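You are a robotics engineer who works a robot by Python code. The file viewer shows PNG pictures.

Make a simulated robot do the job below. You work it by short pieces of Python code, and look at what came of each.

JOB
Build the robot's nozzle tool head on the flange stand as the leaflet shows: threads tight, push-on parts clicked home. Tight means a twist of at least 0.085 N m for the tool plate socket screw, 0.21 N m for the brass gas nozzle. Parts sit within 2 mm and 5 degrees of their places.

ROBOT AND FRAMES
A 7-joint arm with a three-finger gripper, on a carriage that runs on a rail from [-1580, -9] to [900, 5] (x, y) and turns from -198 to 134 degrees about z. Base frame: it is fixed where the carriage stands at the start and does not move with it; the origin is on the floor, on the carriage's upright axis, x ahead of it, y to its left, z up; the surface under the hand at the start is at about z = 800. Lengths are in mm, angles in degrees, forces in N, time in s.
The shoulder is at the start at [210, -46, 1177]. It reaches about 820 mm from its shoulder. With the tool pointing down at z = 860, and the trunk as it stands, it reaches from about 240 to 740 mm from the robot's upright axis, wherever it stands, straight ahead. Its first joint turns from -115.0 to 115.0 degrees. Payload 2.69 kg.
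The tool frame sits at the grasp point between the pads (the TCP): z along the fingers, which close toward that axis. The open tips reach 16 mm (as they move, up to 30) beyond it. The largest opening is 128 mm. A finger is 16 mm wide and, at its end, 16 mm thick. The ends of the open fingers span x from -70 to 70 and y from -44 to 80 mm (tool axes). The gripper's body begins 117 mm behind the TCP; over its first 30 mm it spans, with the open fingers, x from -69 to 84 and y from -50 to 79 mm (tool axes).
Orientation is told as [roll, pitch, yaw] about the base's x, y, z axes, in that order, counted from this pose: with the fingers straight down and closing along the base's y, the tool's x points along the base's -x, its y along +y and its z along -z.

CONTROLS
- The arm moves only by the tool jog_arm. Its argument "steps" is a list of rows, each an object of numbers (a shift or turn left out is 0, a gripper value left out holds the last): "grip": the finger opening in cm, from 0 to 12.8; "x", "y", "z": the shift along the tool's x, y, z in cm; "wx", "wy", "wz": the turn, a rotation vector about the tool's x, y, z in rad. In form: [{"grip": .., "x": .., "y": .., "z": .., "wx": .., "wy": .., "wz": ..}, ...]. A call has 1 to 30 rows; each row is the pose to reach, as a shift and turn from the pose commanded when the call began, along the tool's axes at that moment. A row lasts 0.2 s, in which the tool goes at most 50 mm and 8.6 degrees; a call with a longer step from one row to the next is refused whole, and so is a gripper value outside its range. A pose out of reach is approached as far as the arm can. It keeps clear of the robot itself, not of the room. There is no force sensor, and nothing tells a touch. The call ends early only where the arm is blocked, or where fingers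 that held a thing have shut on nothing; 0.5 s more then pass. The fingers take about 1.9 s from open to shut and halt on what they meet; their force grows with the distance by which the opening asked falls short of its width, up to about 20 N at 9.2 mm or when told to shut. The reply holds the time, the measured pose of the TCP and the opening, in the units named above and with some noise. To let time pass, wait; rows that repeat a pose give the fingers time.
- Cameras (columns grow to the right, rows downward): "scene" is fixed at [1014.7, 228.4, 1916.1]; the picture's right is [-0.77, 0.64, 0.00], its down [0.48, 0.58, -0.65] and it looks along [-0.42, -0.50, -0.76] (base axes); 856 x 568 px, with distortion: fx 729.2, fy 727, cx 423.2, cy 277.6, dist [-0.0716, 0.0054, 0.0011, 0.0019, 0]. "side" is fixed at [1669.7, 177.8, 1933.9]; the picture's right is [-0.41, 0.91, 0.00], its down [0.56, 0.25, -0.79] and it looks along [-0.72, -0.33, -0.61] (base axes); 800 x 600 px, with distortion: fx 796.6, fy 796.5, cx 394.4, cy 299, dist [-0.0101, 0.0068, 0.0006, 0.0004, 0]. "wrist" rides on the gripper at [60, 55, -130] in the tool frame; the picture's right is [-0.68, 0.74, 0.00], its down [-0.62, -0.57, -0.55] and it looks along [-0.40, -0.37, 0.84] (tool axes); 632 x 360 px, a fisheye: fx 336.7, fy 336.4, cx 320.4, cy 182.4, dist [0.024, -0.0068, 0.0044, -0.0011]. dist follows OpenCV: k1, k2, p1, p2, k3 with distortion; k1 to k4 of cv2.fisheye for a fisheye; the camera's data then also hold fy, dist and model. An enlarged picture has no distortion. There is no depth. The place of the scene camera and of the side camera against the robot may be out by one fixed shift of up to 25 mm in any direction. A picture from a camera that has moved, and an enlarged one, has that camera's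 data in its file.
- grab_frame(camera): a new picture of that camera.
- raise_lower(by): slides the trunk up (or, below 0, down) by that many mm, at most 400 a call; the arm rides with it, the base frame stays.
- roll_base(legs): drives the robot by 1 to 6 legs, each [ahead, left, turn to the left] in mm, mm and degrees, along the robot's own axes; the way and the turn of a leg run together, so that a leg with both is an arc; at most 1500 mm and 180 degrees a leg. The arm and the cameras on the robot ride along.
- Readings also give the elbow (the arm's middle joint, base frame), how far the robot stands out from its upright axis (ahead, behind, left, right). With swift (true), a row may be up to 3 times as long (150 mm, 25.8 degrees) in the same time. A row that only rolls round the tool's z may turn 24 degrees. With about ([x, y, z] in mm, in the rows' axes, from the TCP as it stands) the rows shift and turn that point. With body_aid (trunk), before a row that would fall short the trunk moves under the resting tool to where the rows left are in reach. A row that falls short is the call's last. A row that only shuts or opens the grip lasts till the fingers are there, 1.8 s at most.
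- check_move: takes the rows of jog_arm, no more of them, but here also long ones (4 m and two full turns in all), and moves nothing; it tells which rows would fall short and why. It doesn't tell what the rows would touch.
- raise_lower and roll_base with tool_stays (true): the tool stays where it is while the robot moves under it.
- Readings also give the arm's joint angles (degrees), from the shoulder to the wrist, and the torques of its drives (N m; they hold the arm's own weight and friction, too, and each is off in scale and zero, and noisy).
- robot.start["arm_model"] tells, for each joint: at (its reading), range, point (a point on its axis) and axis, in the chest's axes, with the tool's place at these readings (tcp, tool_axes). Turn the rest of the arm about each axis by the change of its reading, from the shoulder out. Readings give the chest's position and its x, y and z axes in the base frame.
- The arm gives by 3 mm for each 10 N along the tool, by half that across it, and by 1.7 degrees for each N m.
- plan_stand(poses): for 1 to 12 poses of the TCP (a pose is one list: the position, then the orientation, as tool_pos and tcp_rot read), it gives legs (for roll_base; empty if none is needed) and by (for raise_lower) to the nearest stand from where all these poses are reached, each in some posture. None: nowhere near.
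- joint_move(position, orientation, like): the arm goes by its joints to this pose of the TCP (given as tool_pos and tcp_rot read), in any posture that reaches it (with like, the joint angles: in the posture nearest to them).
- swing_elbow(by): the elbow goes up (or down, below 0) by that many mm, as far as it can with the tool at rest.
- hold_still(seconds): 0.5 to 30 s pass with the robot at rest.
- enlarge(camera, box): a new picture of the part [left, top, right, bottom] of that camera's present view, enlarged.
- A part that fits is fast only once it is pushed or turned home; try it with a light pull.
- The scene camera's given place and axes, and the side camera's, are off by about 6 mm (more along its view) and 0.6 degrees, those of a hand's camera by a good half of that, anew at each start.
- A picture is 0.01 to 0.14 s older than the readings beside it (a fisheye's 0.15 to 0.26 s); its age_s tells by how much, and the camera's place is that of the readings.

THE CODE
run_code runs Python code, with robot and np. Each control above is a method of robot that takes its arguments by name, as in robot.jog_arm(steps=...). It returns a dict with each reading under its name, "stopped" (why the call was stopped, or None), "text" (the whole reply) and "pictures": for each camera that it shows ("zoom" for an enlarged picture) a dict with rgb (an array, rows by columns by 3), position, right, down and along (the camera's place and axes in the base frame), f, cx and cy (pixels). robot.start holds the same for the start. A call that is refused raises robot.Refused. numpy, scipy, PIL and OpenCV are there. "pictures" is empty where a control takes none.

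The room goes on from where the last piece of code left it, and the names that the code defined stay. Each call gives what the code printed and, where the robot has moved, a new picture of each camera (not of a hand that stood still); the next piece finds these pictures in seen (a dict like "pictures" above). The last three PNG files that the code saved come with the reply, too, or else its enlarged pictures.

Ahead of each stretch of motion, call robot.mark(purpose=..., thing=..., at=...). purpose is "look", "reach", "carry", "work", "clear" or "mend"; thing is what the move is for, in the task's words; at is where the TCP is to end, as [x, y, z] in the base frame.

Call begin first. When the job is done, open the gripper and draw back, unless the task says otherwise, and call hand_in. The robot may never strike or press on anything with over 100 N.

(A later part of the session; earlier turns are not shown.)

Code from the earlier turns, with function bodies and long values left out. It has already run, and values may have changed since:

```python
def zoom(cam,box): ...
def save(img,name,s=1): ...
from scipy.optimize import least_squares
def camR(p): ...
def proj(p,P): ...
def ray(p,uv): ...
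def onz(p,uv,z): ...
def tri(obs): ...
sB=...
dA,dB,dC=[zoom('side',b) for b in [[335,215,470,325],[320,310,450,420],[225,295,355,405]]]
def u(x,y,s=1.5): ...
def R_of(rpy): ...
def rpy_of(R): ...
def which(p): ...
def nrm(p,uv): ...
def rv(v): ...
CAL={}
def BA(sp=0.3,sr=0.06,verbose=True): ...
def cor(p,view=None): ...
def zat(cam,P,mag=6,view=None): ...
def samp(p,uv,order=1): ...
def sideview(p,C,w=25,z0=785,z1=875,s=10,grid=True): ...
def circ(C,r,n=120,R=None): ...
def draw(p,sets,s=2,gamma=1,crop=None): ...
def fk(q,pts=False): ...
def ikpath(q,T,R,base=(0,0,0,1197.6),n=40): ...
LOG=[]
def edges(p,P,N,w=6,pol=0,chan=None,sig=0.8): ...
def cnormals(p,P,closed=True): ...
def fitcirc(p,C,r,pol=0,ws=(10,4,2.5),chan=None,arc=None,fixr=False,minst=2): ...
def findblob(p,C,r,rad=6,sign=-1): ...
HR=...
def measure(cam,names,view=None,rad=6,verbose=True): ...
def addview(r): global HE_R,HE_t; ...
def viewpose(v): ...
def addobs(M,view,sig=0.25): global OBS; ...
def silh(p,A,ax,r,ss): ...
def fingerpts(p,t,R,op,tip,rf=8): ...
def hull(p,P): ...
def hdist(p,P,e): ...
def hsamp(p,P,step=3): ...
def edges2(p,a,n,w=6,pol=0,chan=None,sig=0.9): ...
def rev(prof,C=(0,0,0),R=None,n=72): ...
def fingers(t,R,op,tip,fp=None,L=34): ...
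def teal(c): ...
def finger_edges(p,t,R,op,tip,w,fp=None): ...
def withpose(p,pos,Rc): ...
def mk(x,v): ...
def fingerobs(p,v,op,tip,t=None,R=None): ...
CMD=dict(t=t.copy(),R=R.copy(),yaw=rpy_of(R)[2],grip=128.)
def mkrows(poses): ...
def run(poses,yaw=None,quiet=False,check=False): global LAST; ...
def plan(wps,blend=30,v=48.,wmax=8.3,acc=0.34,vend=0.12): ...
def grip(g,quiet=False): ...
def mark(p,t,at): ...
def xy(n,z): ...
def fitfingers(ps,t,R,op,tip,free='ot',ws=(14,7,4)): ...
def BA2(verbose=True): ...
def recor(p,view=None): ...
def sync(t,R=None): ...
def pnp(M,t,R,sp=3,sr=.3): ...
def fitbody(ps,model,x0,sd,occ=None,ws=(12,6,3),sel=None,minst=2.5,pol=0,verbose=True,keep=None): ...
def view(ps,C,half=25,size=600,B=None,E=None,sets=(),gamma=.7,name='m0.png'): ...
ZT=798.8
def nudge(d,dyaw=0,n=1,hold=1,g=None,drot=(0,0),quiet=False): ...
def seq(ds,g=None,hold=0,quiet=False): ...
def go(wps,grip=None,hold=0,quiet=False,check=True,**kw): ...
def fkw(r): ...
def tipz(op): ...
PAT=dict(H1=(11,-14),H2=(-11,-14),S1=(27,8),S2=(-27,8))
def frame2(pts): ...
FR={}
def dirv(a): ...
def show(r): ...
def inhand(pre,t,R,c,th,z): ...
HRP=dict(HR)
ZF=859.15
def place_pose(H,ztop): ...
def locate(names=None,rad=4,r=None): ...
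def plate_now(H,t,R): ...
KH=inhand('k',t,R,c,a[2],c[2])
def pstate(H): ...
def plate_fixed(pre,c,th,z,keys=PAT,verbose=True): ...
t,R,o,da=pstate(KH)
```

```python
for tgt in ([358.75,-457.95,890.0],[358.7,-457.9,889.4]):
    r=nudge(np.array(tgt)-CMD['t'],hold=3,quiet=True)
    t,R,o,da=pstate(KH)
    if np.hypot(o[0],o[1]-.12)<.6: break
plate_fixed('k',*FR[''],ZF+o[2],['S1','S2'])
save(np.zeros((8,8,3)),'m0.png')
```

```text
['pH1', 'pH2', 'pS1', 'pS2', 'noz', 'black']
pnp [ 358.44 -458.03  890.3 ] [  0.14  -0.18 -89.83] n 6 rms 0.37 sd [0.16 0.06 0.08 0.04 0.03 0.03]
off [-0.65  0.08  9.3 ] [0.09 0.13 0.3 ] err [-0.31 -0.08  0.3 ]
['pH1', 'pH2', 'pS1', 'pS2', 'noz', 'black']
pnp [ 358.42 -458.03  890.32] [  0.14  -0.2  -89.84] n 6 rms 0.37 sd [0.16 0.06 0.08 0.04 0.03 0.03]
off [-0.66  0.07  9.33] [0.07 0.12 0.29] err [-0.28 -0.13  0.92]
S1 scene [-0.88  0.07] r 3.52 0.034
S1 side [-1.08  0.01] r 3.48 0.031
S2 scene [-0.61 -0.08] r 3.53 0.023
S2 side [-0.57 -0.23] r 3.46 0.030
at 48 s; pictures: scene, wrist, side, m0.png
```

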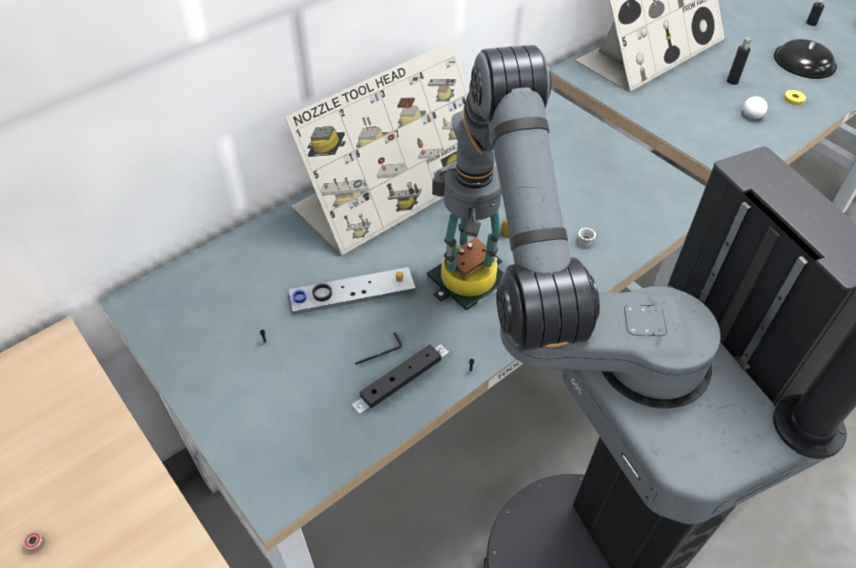

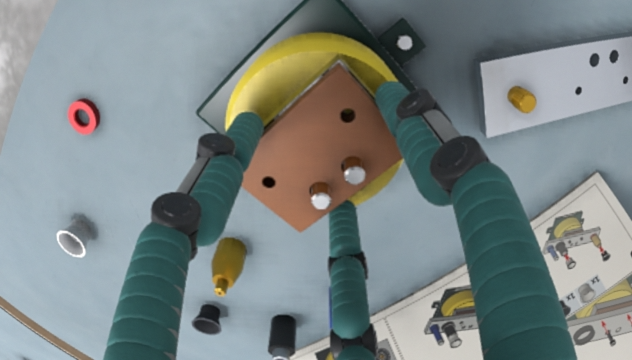

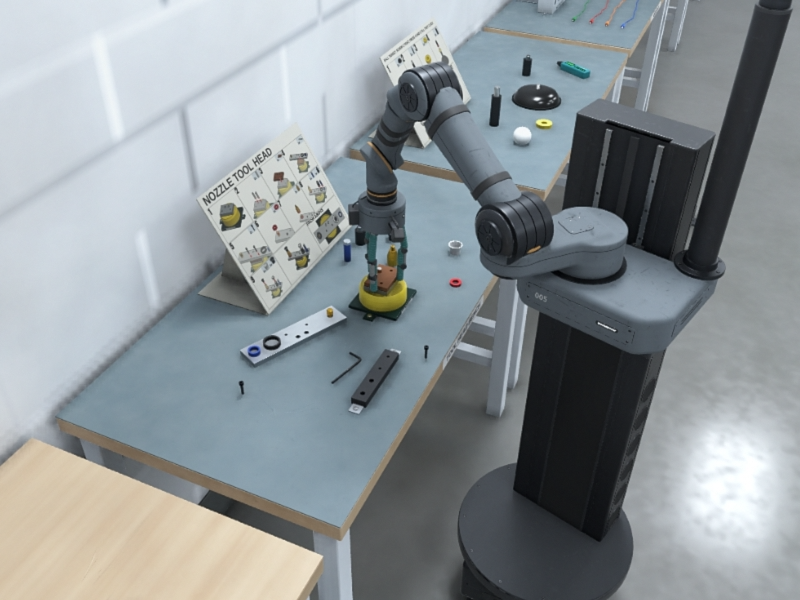

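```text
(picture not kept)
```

```python
r=seq([(.7,0,.3)],hold=1,g=78,quiet=True)
c,th=FR['p']; G=xy(c,828)-8*dirv(th)+12*dirv(th+90); yp=th-180
mark('reach','tool plate',G)
r=go([(xy(CMD['t'],935),None,None),(xy(G,925),yp,98),(xy(G,846),yp,None)],blend=[20,40],hold=2)
t,R=locate(); print('off',t-G)
GF=[zat(cc,xy(G,805),4 if cc!='wrist' else 2.5,'now') for cc in ('scene','side','wrist')]
view(GF,xy(G,805),80)
plate_fixed('k',*FR[''],ZF+9.3,['S1','S2'])
```

```text
t 52.1 fk [ 547.1  -582.59  847.1 ] [  0.07  -0.01 -25.25] rd [547.2, -583.6, 846.7] open 97.6 stopped None
   q [33.8, 39.6, 65.5, 75.1, -11.9, 45.9, -75.4] tq [-0.33, 0.33, -11.85, -4.16, 0.04, 0.02, 0.07] chest z 1196.8 [260.0, -100.0]
   cmd [ 546.4  -584.54  846.  ] err [0.8  0.94 0.7 ]
['pH1', 'pH2', 'pS1', 'pS2']
pnp [ 547.19 -583.49  848.07] [  0.07  -0.   -25.22] n 4 rms 0.55 sd [0.06 0.08 0.19 0.08 0.08 0.05]
off [ 0.79  1.05 20.07]
S1 scene [-0.69  0.45] r 3.53 0.032
S1 side [-0.53  0.34] r 3.50 0.044
S2 side [-0.49 -0.08] r 3.48 0.028
at 52 s; pictures: scene, wrist, side, m0.png
```

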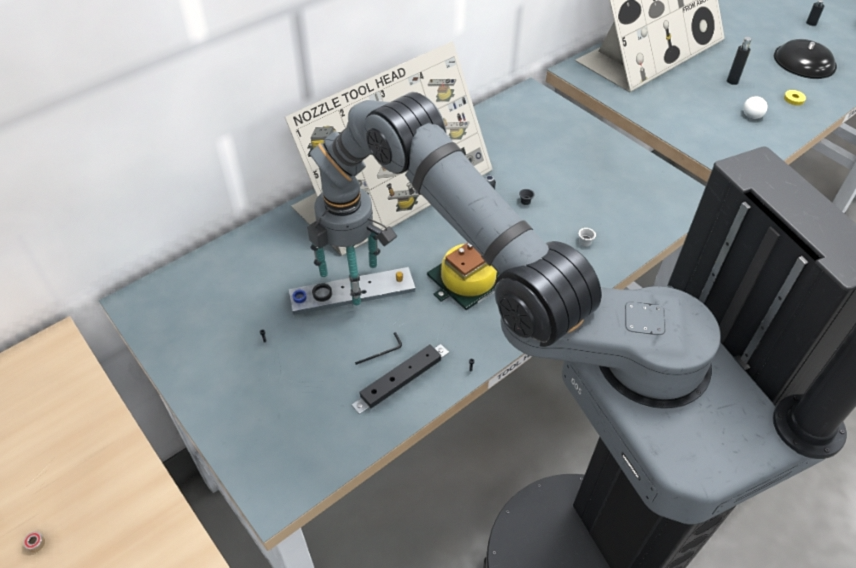

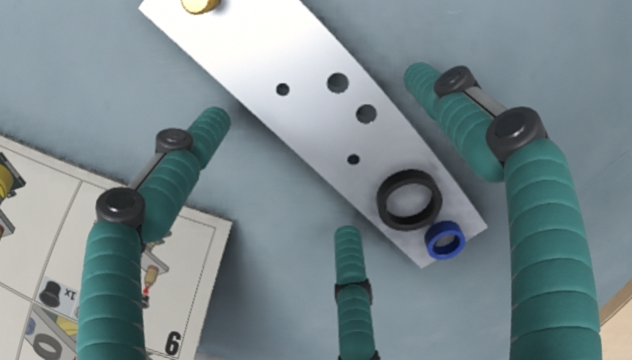

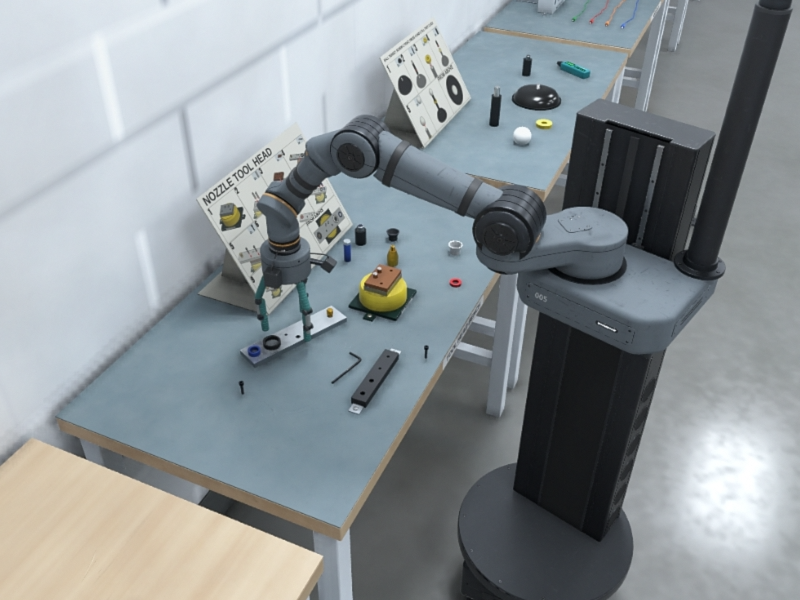

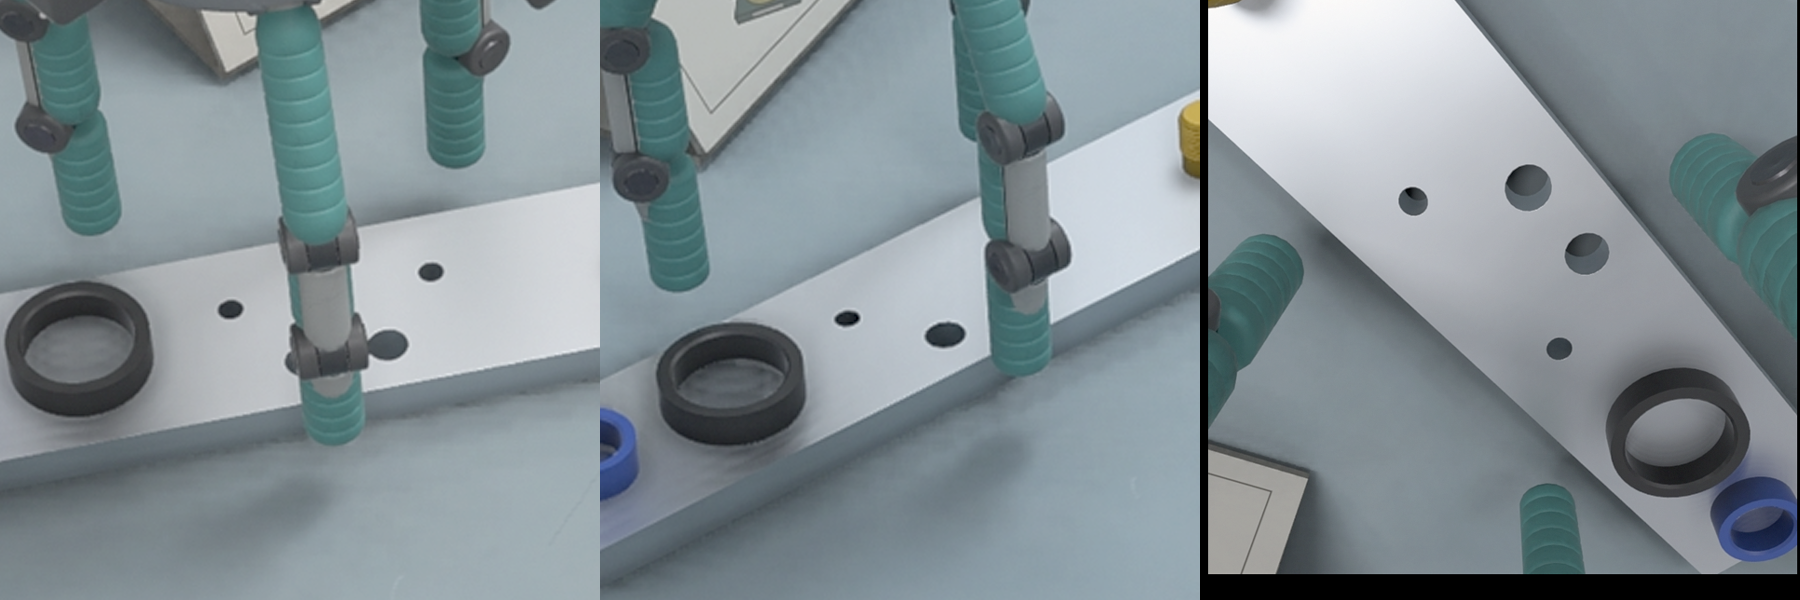

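```python
r=seq([(-.2,-.2,-9),(-.3,-.3,-16),(-.3,-.3,-18.3)],hold=1,g=0)
for k in PAT: HR.pop('p'+k)
T,a=fkw(r); t,R=T,R_of(a)
PH=inhand('p',t,R,*FR['p'],811.22)
G,a=place_pose(PH,ZF+9.2+12.2); print(G,a)
save(np.zeros((8,8,3)),'m0.png')
```

```text
t 54.2 fk [ 547.59 -584.51  829.4 ] [  0.    -0.03 -25.21] rd [547.1, -585.2, 827.7] open 80.0 stopped None
   q [34.3, 38.9, 68.4, 73.4, -11.5, 44.4, -74.8] tq [0.18, 0.23, -12.09, -3.79, 0.35, 0.06, -0.13] chest z 1196.8 [260.0, -100.0]
   cmd [ 546.1  -584.84  827.7 ] err [ 1.   -0.36  0.  ]
inhand [ 9.08 11.91 17.45] d [-0.    0.46 -0.72  0.   -0.21  0.01] rms 0.37
[ 343.19 -446.26  898.  ] [   0.01    0.19 -179.72]
at 54 s; pictures: scene, wrist, side, m0.png
```

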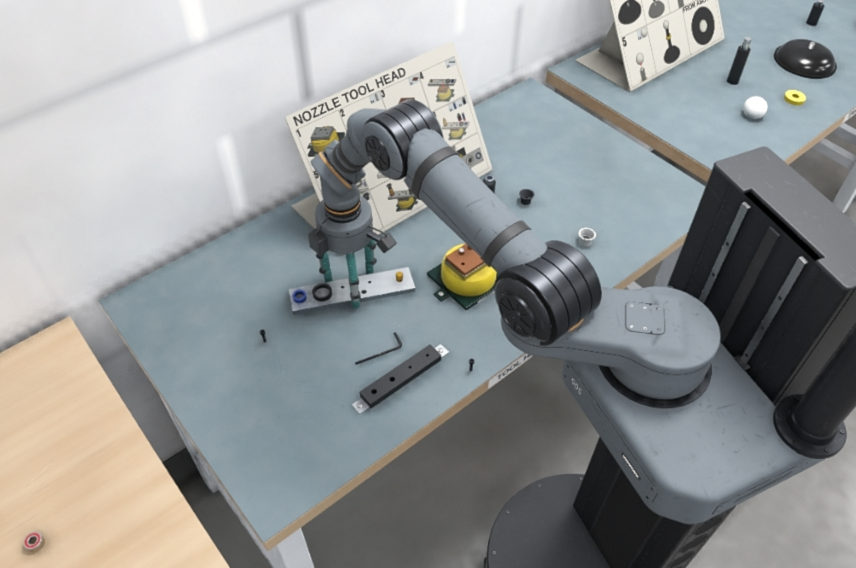

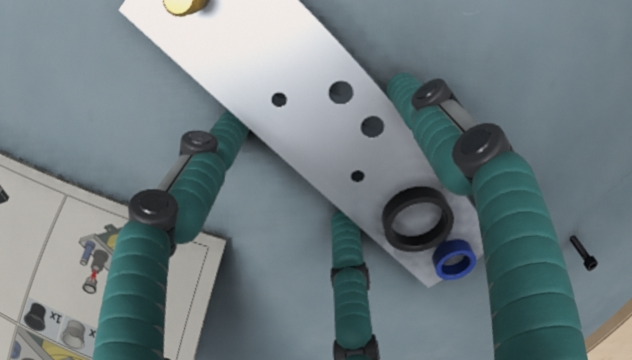

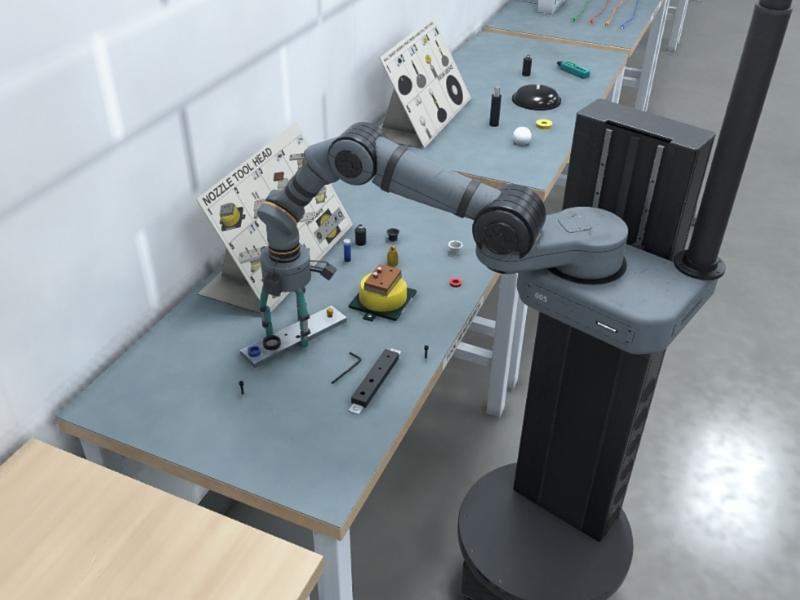

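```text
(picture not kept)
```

```python
print('leaflet corner',tri([(cor(sB),u(568,66)),(cor(dC),u(425,167))]))
mark('carry','tool plate',G)
r=go([(xy(CMD['t'],940),None,None),(xy(G,940),a[2],None),(G+[0,0,15.5],a[2],None)],blend=[30,18],hold=3,v=40)
t,R=locate(); c,a=plate_now(PH,t,R); PH=inhand('p',t,R,c,a[2],c[2]); c,a=plate_now(PH,t,R); print('off',c-xy(FR[''][0],ZF),a-[0,0,FR[''][1]],'err',t-CMD['t'])
GF=[zat(cc,c,6 if cc!='wrist' else 3,'now') for cc in ('scene','side','wrist')]
view(GF,c-[0,0,10],55,sets=[np.vstack([circ(c+R@PH[1]@np.r_[PAT[k],0],HRP['p'+k],24) for k in PAT])])
plate_fixed('p',c,a[2],c[2])
```

```text
leaflet corner (array([ 514.35, -665.1 ,  802.43]), array([0.21, 0.21]))
t 60.0 fk [ 342.82 -445.86  912.31] [  -0.42    0.19 -179.66] rd [341.3, -446.8, 912.2] open 79.4 stopped None
   q [21.6, 85.7, 48.7, 95.5, -11.0, 42.1, 46.3] tq [0.04, 0.14, -11.62, -4.89, 0.07, -0.08, 0.02] chest z 1197.2 [130.0, -220.0]
   cmd [ 343.19 -446.26  913.5 ] err [-1.89 -0.54 -1.3 ]
['r1', 'r2', 'black']
pnp [ 342.59 -447.02  913.28] [  -0.38    0.21 -179.63] n 3 rms 0.71 sd [0.26 0.22 0.09 0.08 0.06 0.01]
inhand [ 8.99 11.87 17.51] d [-0.09 -0.04  0.06  0.44  0.08  0.  ] rms 0.13
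off [-0.61 -0.59 36.57] [ 0.44 -0.08  0.09] err [-0.6  -0.76 -0.22]
H1 scene [-0.06 -0.13] r 5.35 0.025
H1 side [ 0.1  -0.32] r 5.34 0.031
H2 side [ 0.14 -0.29] r 5.31 0.032
S1 scene [-0.26 -0.28] r 3.37 0.014
S1 side [-0.29 -0.42] r 3.32 0.015
S2 scene [-0.18 -0.37] r 3.33 0.021
at 60 s; pictures: scene, wrist, side, m0.png
```

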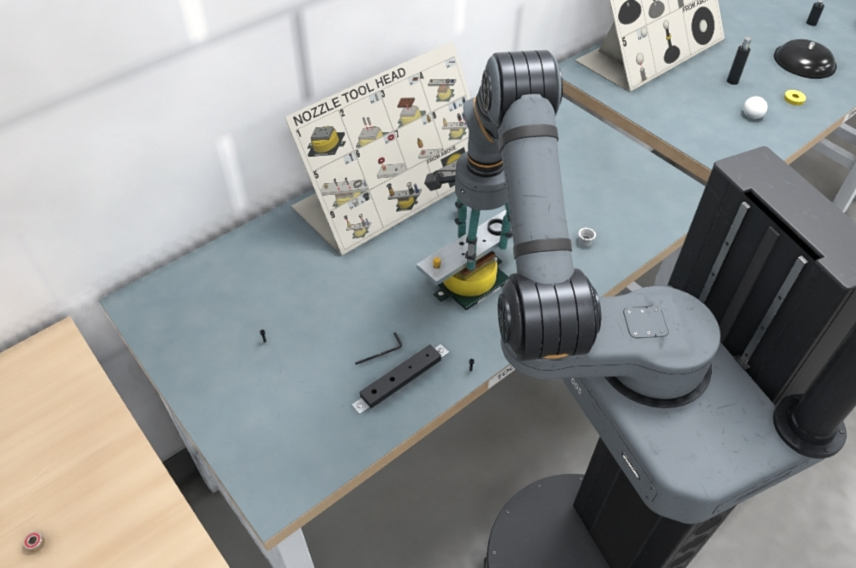

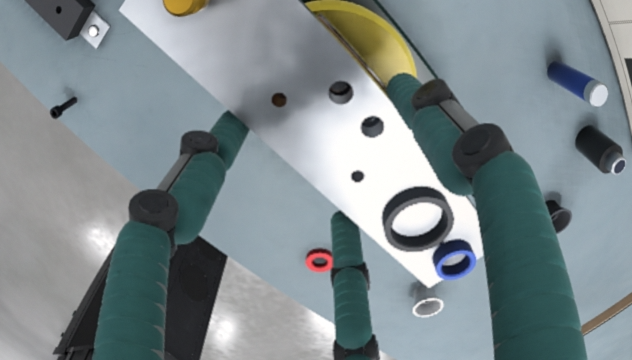

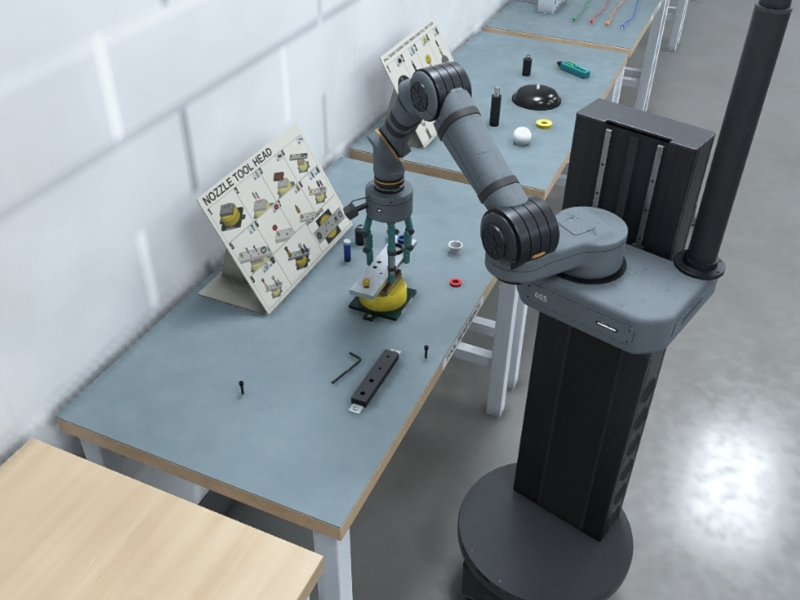

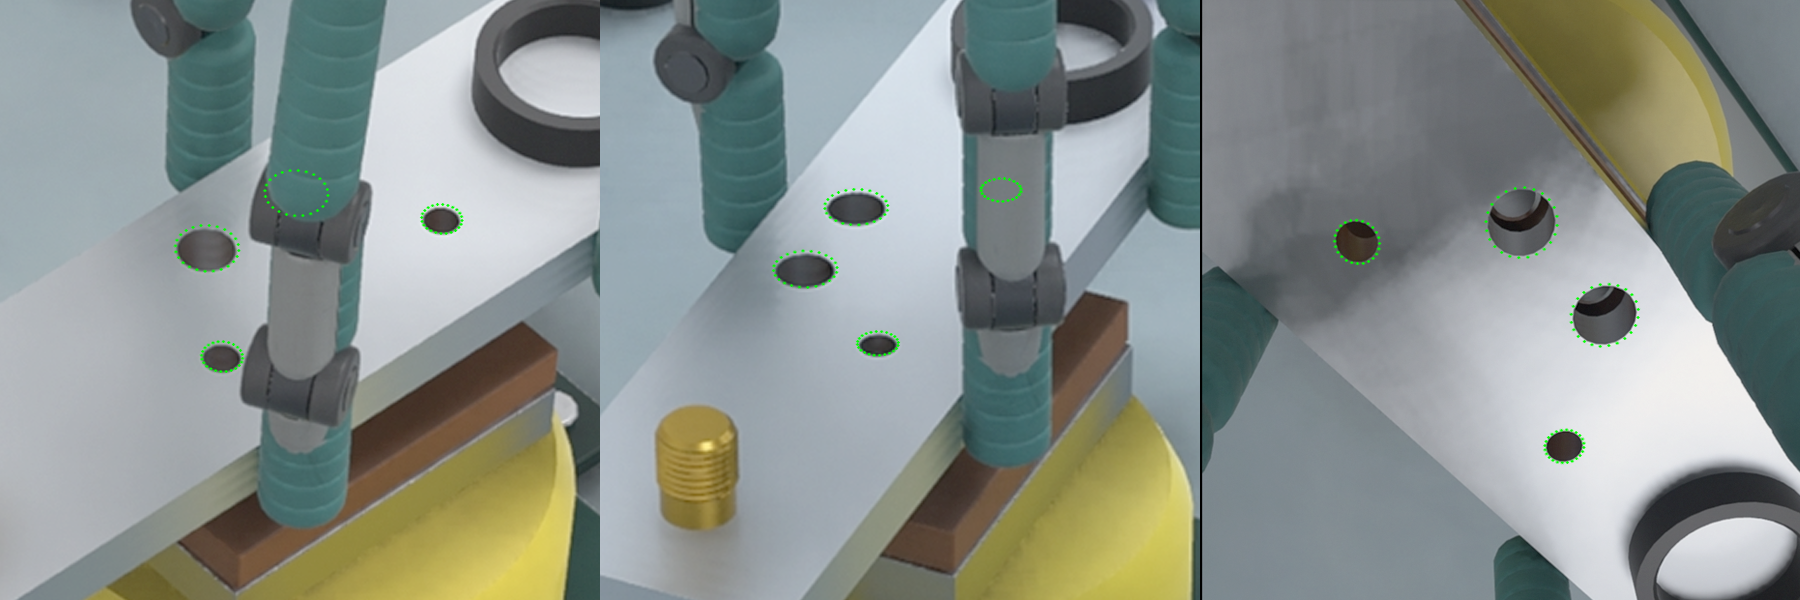

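```python
def trunk(by):
    global LAST
    r=robot.raise_lower(by=float(by)); LAST=r; LOG.append({k:v for k,v in r.items() if k!='pictures'}); CMD['t']=CMD['t']+[0,0,by]; show(r); return r
r=trunk(-8); print(r['text'])
t,R,o,da=pstate(PH)
plate_fixed('p',*FR[''],ZF+o[2])
save(np.zeros((8,8,3)),'m0.png')
```

```text
t 60.8 fk [ 343.1  -446.34  916.02] [  -0.01   -0.18 -179.6 ] rd [342.7, -445.8, 904.4] open 79.4 stopped None
   q [20.4, 86.8, 48.3, 95.2, -11.2, 42.3, 46.4] tq [0.69, -0.36, -11.79, -4.53, 0.02, 0.08, 0.07] chest z 1187.9 None
time: 60.8
tool_pos: [342.7, -445.8, 904.4]
tcp_rot: [-0.2, -0.2, -179.6]
opening: 79.4
joint angles: [20.4, 86.8, 48.3, 95.2, -11.2, 42.3, 46.4]
joint torques: [0.69, -0.36, -11.79, -4.53, 0.02, 0.08, 0.07]
elbow: [429.8, -307.2, 1350.9]
trunk travel left (down, up): [-806.0, 184.0]
robot x, y, heading: [374.8, 2.6, -15.4]
stands out: [740.0, 2119.0, 315.0, 698.0]
chest position: [375.8, 1.5, 1187.9]
chest axes: [[0.9648, -0.263, -0.0001], [0.263, 0.9648, 0.0002], [0.0001, -0.0002, 1.0]]
[]
off [-0.21 -0.02 39.33] [0.07 0.3  0.12] err [-0.09 -0.08 10.52]
at 61 s; pictures: scene, wrist, side, m0.png
```

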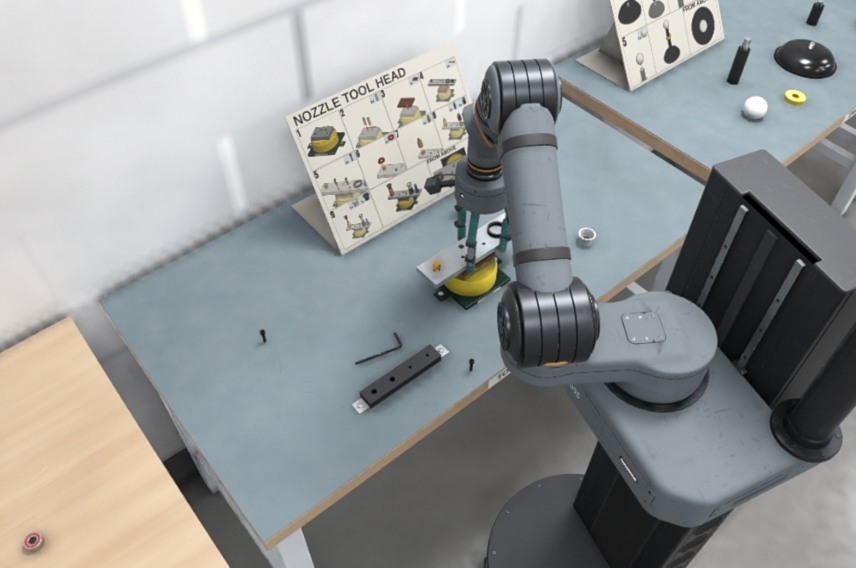

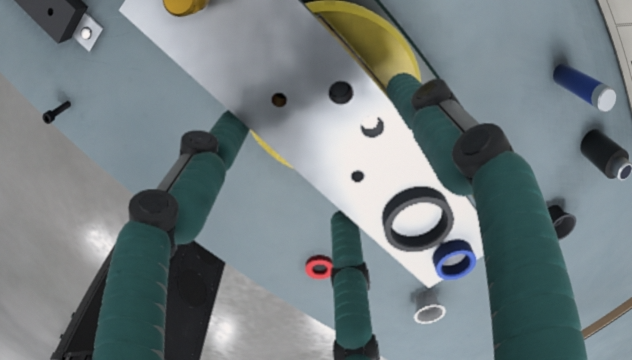

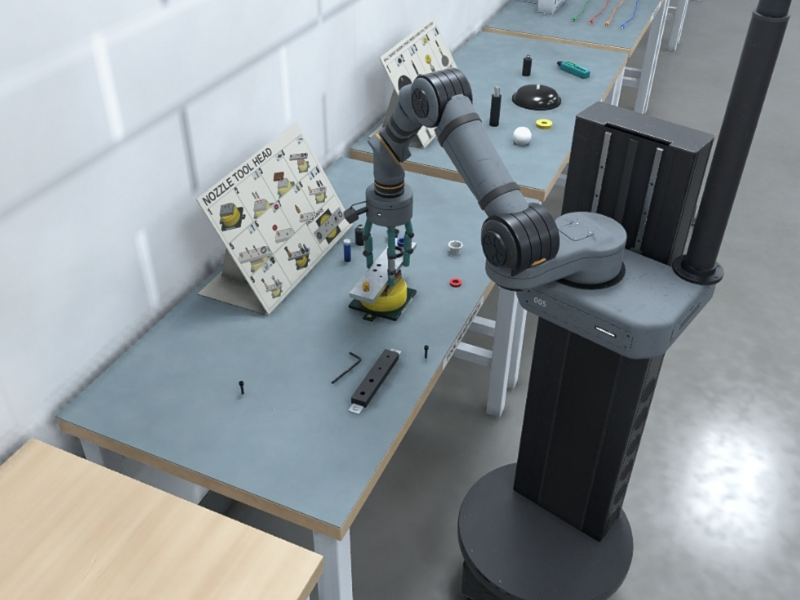

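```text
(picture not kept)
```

```python
CHZ=[1187.7]
def fkw(r):
    T,R=fk(r['joint angles']); Rb=np.array(r['chest axes']).T
    return Rb@T+[375.5,2.3,CHZ[0]],rpy_of(Rb@R)
t,R,o,da=pstate(PH)
c,a=plate_now(PH,t,R); PH2=inhand('p',t,R,c,a[2],c[2])
plate_fixed('p',*FR[''],ZF+o[2])
GF=[zat(cc,c,6 if cc!='wrist' else 3,'now') for cc in ('scene','side','wrist')]
view(GF,c-[0,0,10],55,sets=[np.vstack([circ(c+R@PH[1]@np.r_[PAT[k],0],HRP['p'+k],24) for k in PAT])])
```

```text
['r1', 'r2', 'black']
pnp [ 342.8  -446.39  903.8 ] [  -0.06    0.18 -179.6 ] n 3 rms 1.54 sd [0.35 0.22 0.09 0.09 0.08 0.01]
off [-0.4  -0.06 27.16] [ 0.12 -0.05  0.12] err [-0.39 -0.14 -1.7 ]
inhand [ 9.05 11.92 17.32] d [ 0.06  0.05 -0.19 -0.16 -0.03 -0.02] rms 0.14
H1 scene [-0.59 -1.23] r 5.39 0.021
H1 side [-0.96 -1.18] r 5.38 0.023
H2 side [-1.24 -1.39] r 5.36 0.018
S1 scene [-0.59 -1.16] r 3.37 0.013
S1 side [-1.14 -1.19] r 3.34 0.020
S2 scene [-0.85 -1.5 ] r 3.33 0.015
at 61 s; pictures: m0.png
```

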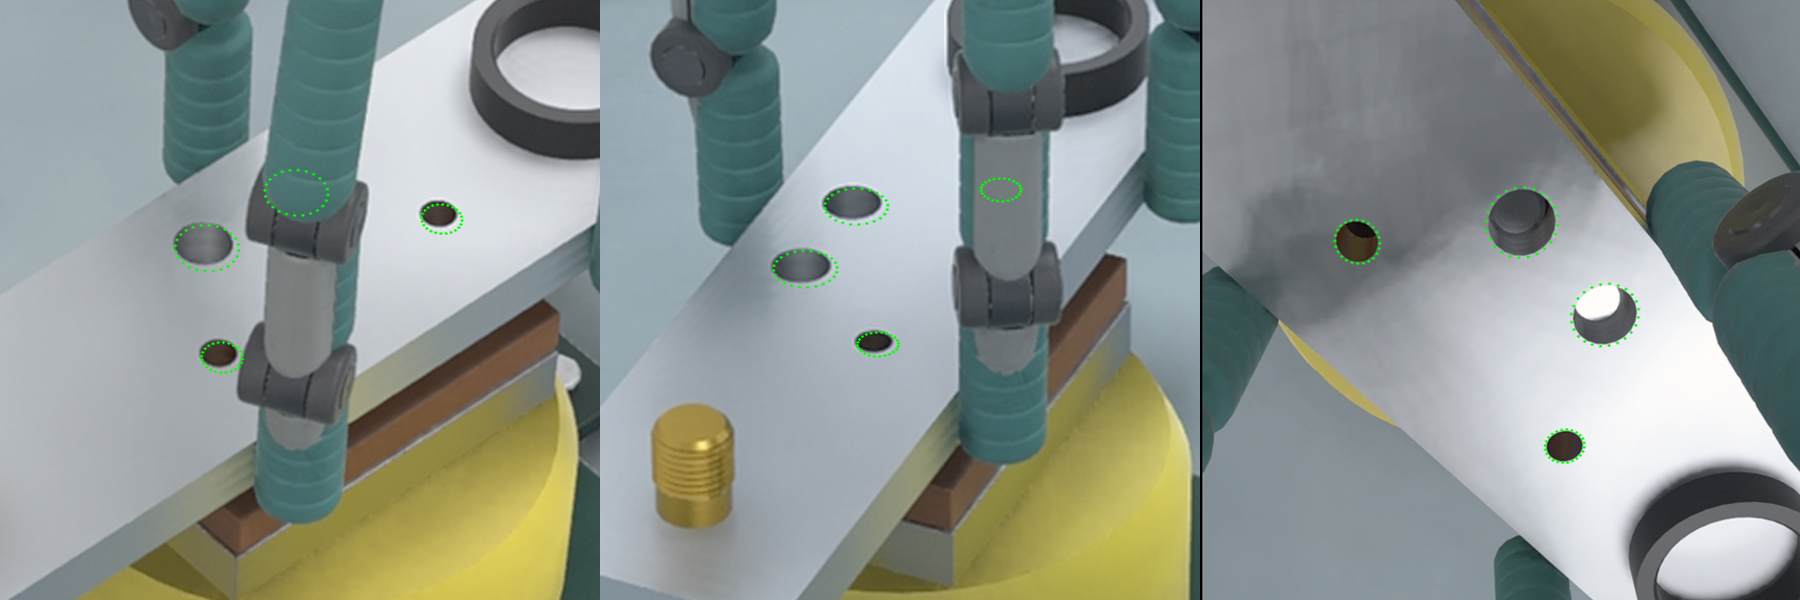

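```python
def plate_pose(pre,z,keys=PAT,zsd=2,c=None,th=None):
    c=FR[''][0] if c is None else c; th=FR[''][1] if th is None else th; O=[]
    for k in keys:
        C=xy(c,z)+rv([0,0,th])@np.r_[PAT[k],0]
        for cam in ('scene','side'):
            p=zat(cam,C,6); C2,sc=findblob(p,C,HRP[pre+k],3); f=fitcirc(p,C2,HRP[pre+k],1,ws=(4,3,2.5)) if sc>.6 else None
            if f is not None and f[3]>.85 and f[2]<.05: d=f[0]-p['position']; O.append((k,p['position'],d/np.linalg.norm(d),cam))
    def res(x): return np.r_[np.concatenate([np.cross(xy(FR[''][0],z)+x[:3]+rv([0,0,FR[''][1]+x[3]])@np.r_[PAT[k],0]-o,d) for k,o,d,_ in O])/.05,x[2]/zsd,x[3]/2]
    s=least_squares(res,np.zeros(4),loss='soft_l1'); x=s.x+[0,0,z-ZF,0]
    print('plate (fixed cams)',x,'sd',np.sqrt(np.diag(np.linalg.pinv(s.jac.T@s.jac))),[o[0]+o[3][:2] for o in O]); return x
HRP.update(pH1=5.4,pH2=5.4,pS1=3.4,pS2=3.4)
x=plate_pose('p',ZF+27.5)
r=seq([(0,.3,-3),(0,.3,-(x[2]-21.6))],hold=3)
x=plate_pose('p',ZF+21.7)
t,R,o,da=pstate(PH)
save(np.zeros((8,8,3)),'m0.png')
```

```text
plate (fixed cams) [-0.19 -0.84 27.91  0.22] sd [0.11 0.07 0.11 0.07] ['H1sc', 'H1si', 'H2si', 'S1sc', 'S1si', 'S2sc']
t 61.8 fk [ 343.15 -446.06  899.92] [  -0.06   -0.17 -179.51] rd [342.2, -445.5, 899.1] open 79.4 stopped None
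   q [20.3, 86.9, 49.2, 95.1, -11.0, 41.4, 46.6] tq [-0.16, -0.02, -11.83, -4.21, 0.05, 0.05, 0.03] chest z 1188.0 [130.0, -220.0]
   cmd [ 343.19 -445.96  899.19] err [-0.99  0.46 -0.09]
plate (fixed cams) [-0.62 -0.58 22.3   0.19] sd [0.12 0.09 0.14 0.08] ['H1sc', 'H2si', 'S1sc', 'S1si', 'S2sc']
['r1', 'r2', 'black']
pnp [ 342.76 -446.8   899.1 ] [  -0.06   -0.11 -179.61] n 3 rms 0.73 sd [0.31 0.21 0.08 0.07 0.07 0.01]
off [-0.54 -0.47 22.4 ] [0.12 0.24 0.11] err [-0.43 -0.85 -0.09]
at 62 s; pictures: scene, wrist, side, m0.png
```

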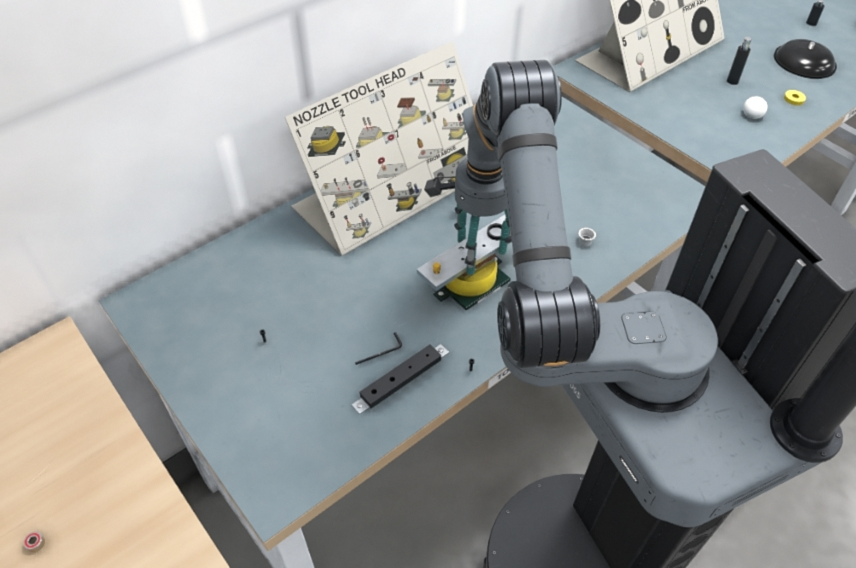

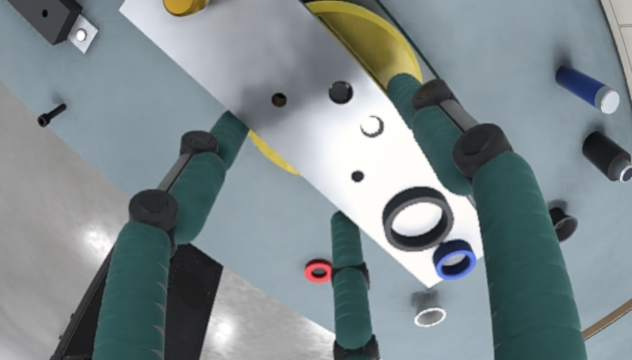

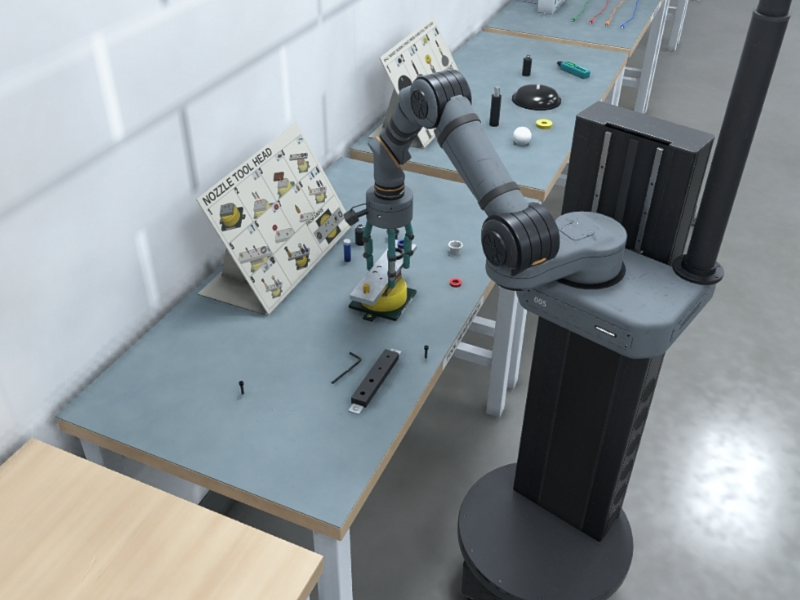

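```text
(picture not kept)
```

```python
r=nudge([.4,.55,-.7],hold=3)
x=plate_pose('p',ZF+21.7)
t,R,o,da=pstate(PH)
save(np.zeros((8,8,3)),'m0.png')
```

```text
t 62.7 fk [ 343.43 -445.41  898.64] [   0.03   -0.1  -179.55] rd [342.6, -445.7, 897.5] open 79.4 stopped None
   q [20.2, 87.1, 49.3, 95.3, -10.7, 41.0, 46.5] tq [-0.04, -0.09, -11.41, -4.44, -0.02, 0.06, 0.01] chest z 1188.0 [130.0, -220.0]
   cmd [ 343.59 -445.41  898.49] err [-0.99 -0.29 -0.99]
plate (fixed cams) [-0.02 -0.02 21.11  0.16] sd [0.13 0.11 0.16 0.09] ['H1sc', 'S1sc', 'S1si', 'S2sc']
['r1', 'r2', 'black']
pnp [ 343.32 -446.16  897.95] [   0.03   -0.01 -179.63] n 3 rms 0.65 sd [0.3  0.2  0.08 0.08 0.07 0.01]
off [ 0.05  0.15 21.29] [0.03 0.14 0.09] err [-0.27 -0.75 -0.54]
at 63 s; pictures: scene, wrist, side, m0.png
```

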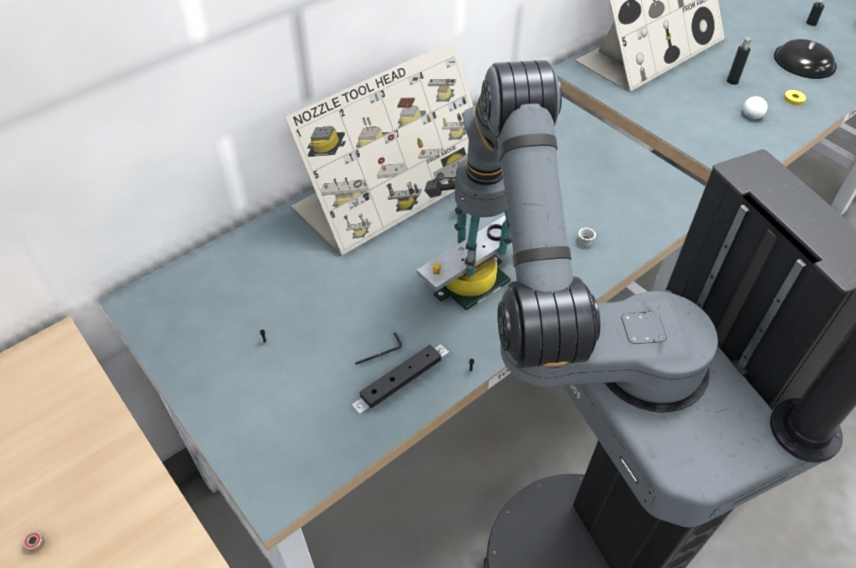

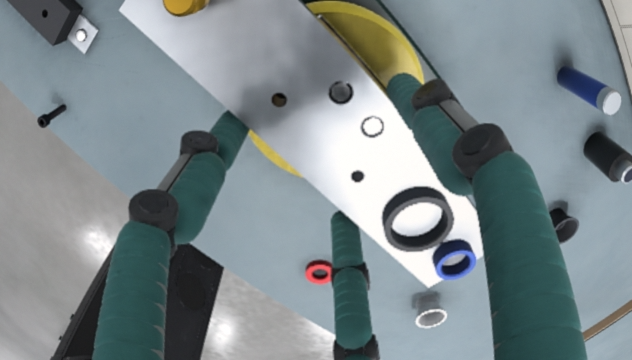

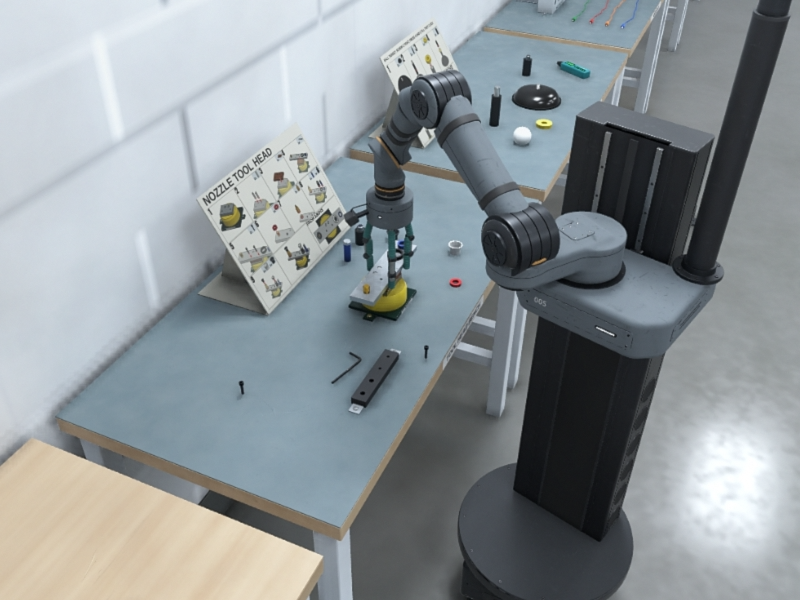

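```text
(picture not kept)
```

```python
mark('clear','tool plate',xy(CMD['t'],945))
r=seq([(0,0,-1.2)],g=94,quiet=True)
G=xy('scr2',850.2)
mark('reach','first tool plate socket screw',G)
r=go([(xy(CMD['t'],950),None,None),(xy(CMD['t'],950)+[45,-15,0],CMD['yaw']+10,None),(xy(G,915),-70,26),(G,-70,None)],blend=[18,15,35],hold=3)
SCR=[(2.4,0),(3,.6),(3,26)]; HEAD=[(5,26),(5,31.4),(4.4,32)]
def tool_fk():
    T,a=fkw(LAST); CAL['tools']['now']=(T,R_of(a)); return CAL['tools']['now']
t,R=tool_fk()
GF=[zat(cc,xy(G,820),6,'now') for cc in ('scene','side','wrist')]
x=fitbody(GF[2:],lambda x:[rev(SCR,xy(x,ZT)),rev(HEAD,xy(x,ZT))],G[:2],[3,3],pol=1,occ=fingers(t,R,25.5,tipz(25.5),L=70))
print('screw - axis',xy(x,828)-(t+R@[0,0,22]))
view(GF,xy(G,820),30,B=fitbody.B)
plate_pose('p',ZF+21.1,zsd=.1)
```

```text
t 67.9 fk [ 748.11 -579.64  849.95] [  0.08   0.03 -69.9 ] rd [747.4, -580.3, 850.1] open 26.4 stopped None
   q [29.7, 21.0, 74.4, 49.6, -17.8, 65.7, -14.0] tq [-0.44, 0.59, -12.91, -4.63, 0.1, -0.02, 0.04] chest z 1188.0 [200.0, -160.0]
   cmd [ 749.1  -580.13  850.2 ] err [-1.7  -0.17 -0.1 ]
fit [ 748.52 -580.46] d [-0.58 -0.33] med 0.044 [('wrist', 84), ('wrist', 113)]
screw - axis [ 0.39 -0.85  0.05]
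plate (fixed cams) [-0.05 -0.04 21.1   0.13] sd [0.14 0.07 0.1  0.07] ['H1si', 'H2si', 'S1si', 'S2si']
at 68 s; pictures: scene, wrist, side, m0.png
```

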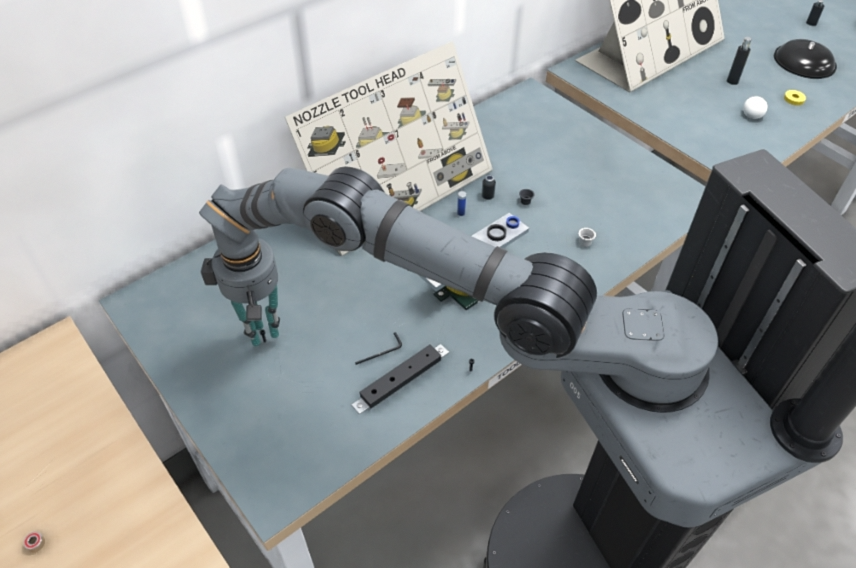

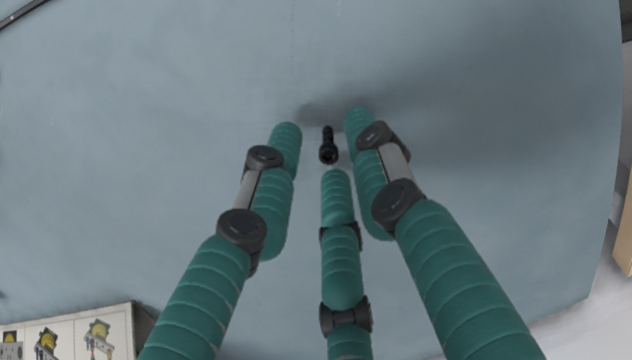

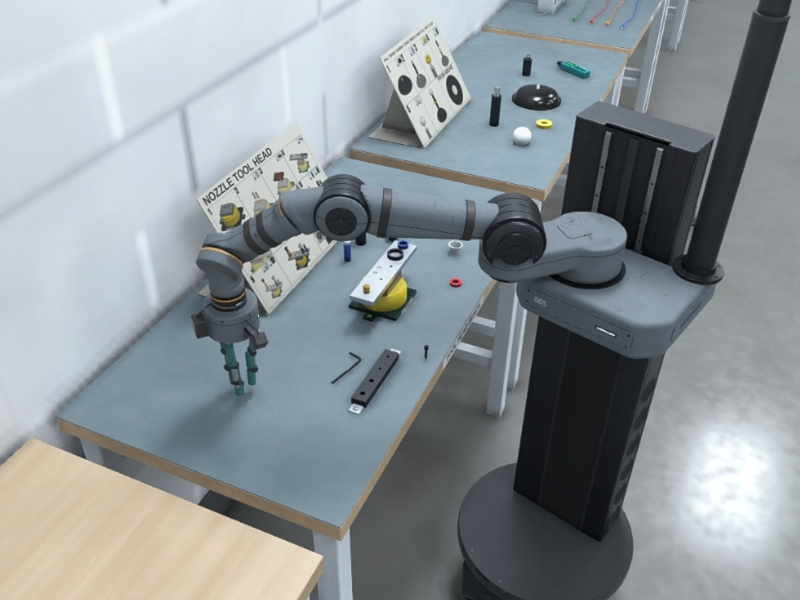

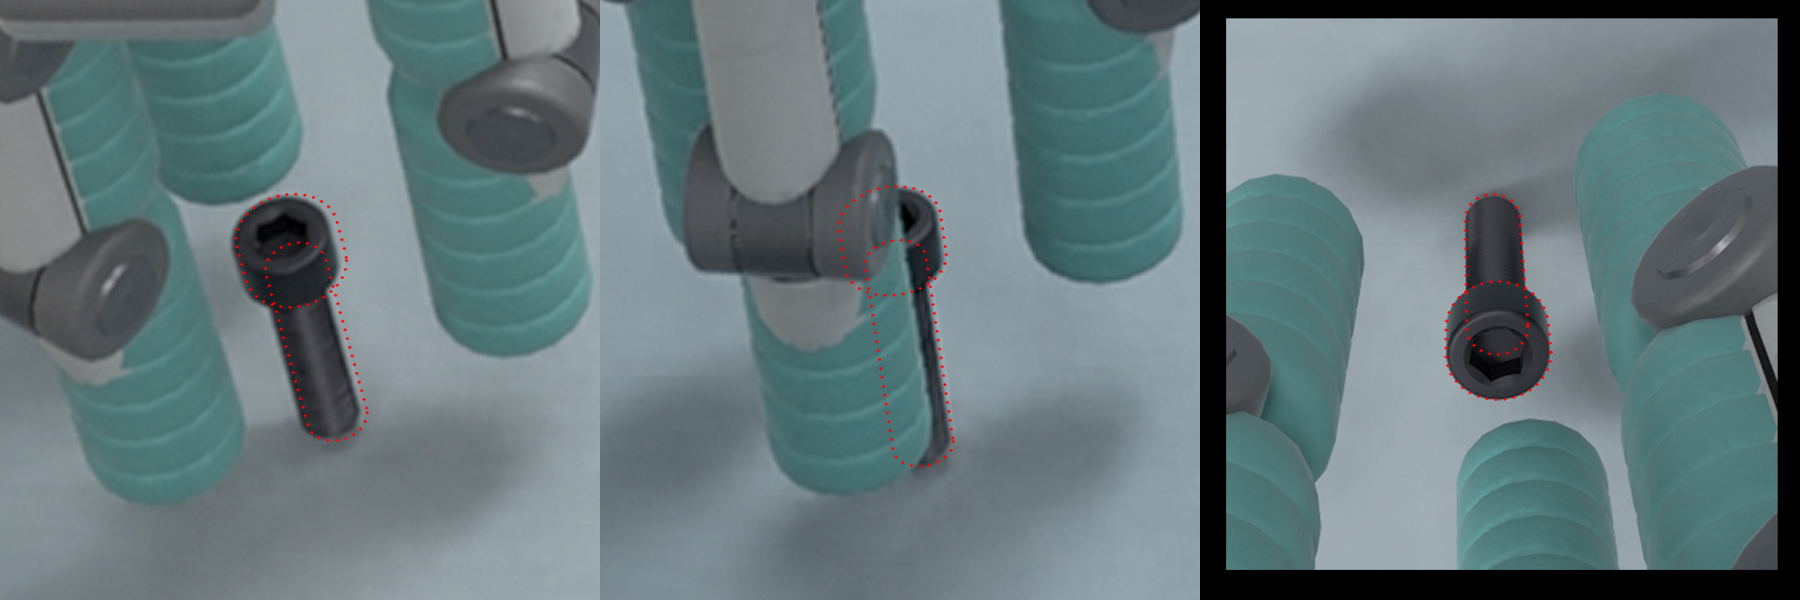

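```python
r=run([(CMD['t']+[.3,-.75,0],CMD['R'],17),(CMD['t']+[.3,-.75,0],CMD['R'],None),(CMD['t']+[.3,-.75,0],CMD['R'],0)])
t,R=tool_fk()
GF=[zat(cc,xy(G,820),6,'now') for cc in ('scene','side','wrist')]
def scrmodel(x):
    # x: head centre (xyz), tilt about x, y
    Rs=rv([x[3],x[4],0]); C=x[:3]-Rs@[0,0,29]
    return [rev(SCR,C,Rs),rev(HEAD,C,Rs)]
x=fitbody(GF[2:],scrmodel,np.r_[xy(t,827.8),0,0],[.5,.5,.3,3,3],pol=1,occ=fingers(t,R,8.8,27.5,L=70))
view(GF,xy(G,815),30,B=fitbody.B)
```

```text
t 69.3 fk [ 747.34 -580.37  850.32] [  0.11   0.02 -69.95] rd [746.9, -580.8, 850.0] open 9.6 stopped None
   q [29.8, 21.0, 74.4, 49.5, -17.8, 65.8, -14.1] tq [-0.24, 0.56, -12.66, -5.02, 0.03, 0.08, 0.05] chest z 1188.0 [200.0, -160.0]
   cmd [ 749.4  -580.88  850.2 ] err [-2.5   0.08 -0.2 ]
fit [ 746.9  -581.38  827.85    0.65   -2.7 ] d [-0.45 -1.01  0.05  0.65 -2.7 ] med 0.015 [('wrist', 53), ('wrist', 4)]
at 69 s; pictures: scene, wrist, side, m0.png
```

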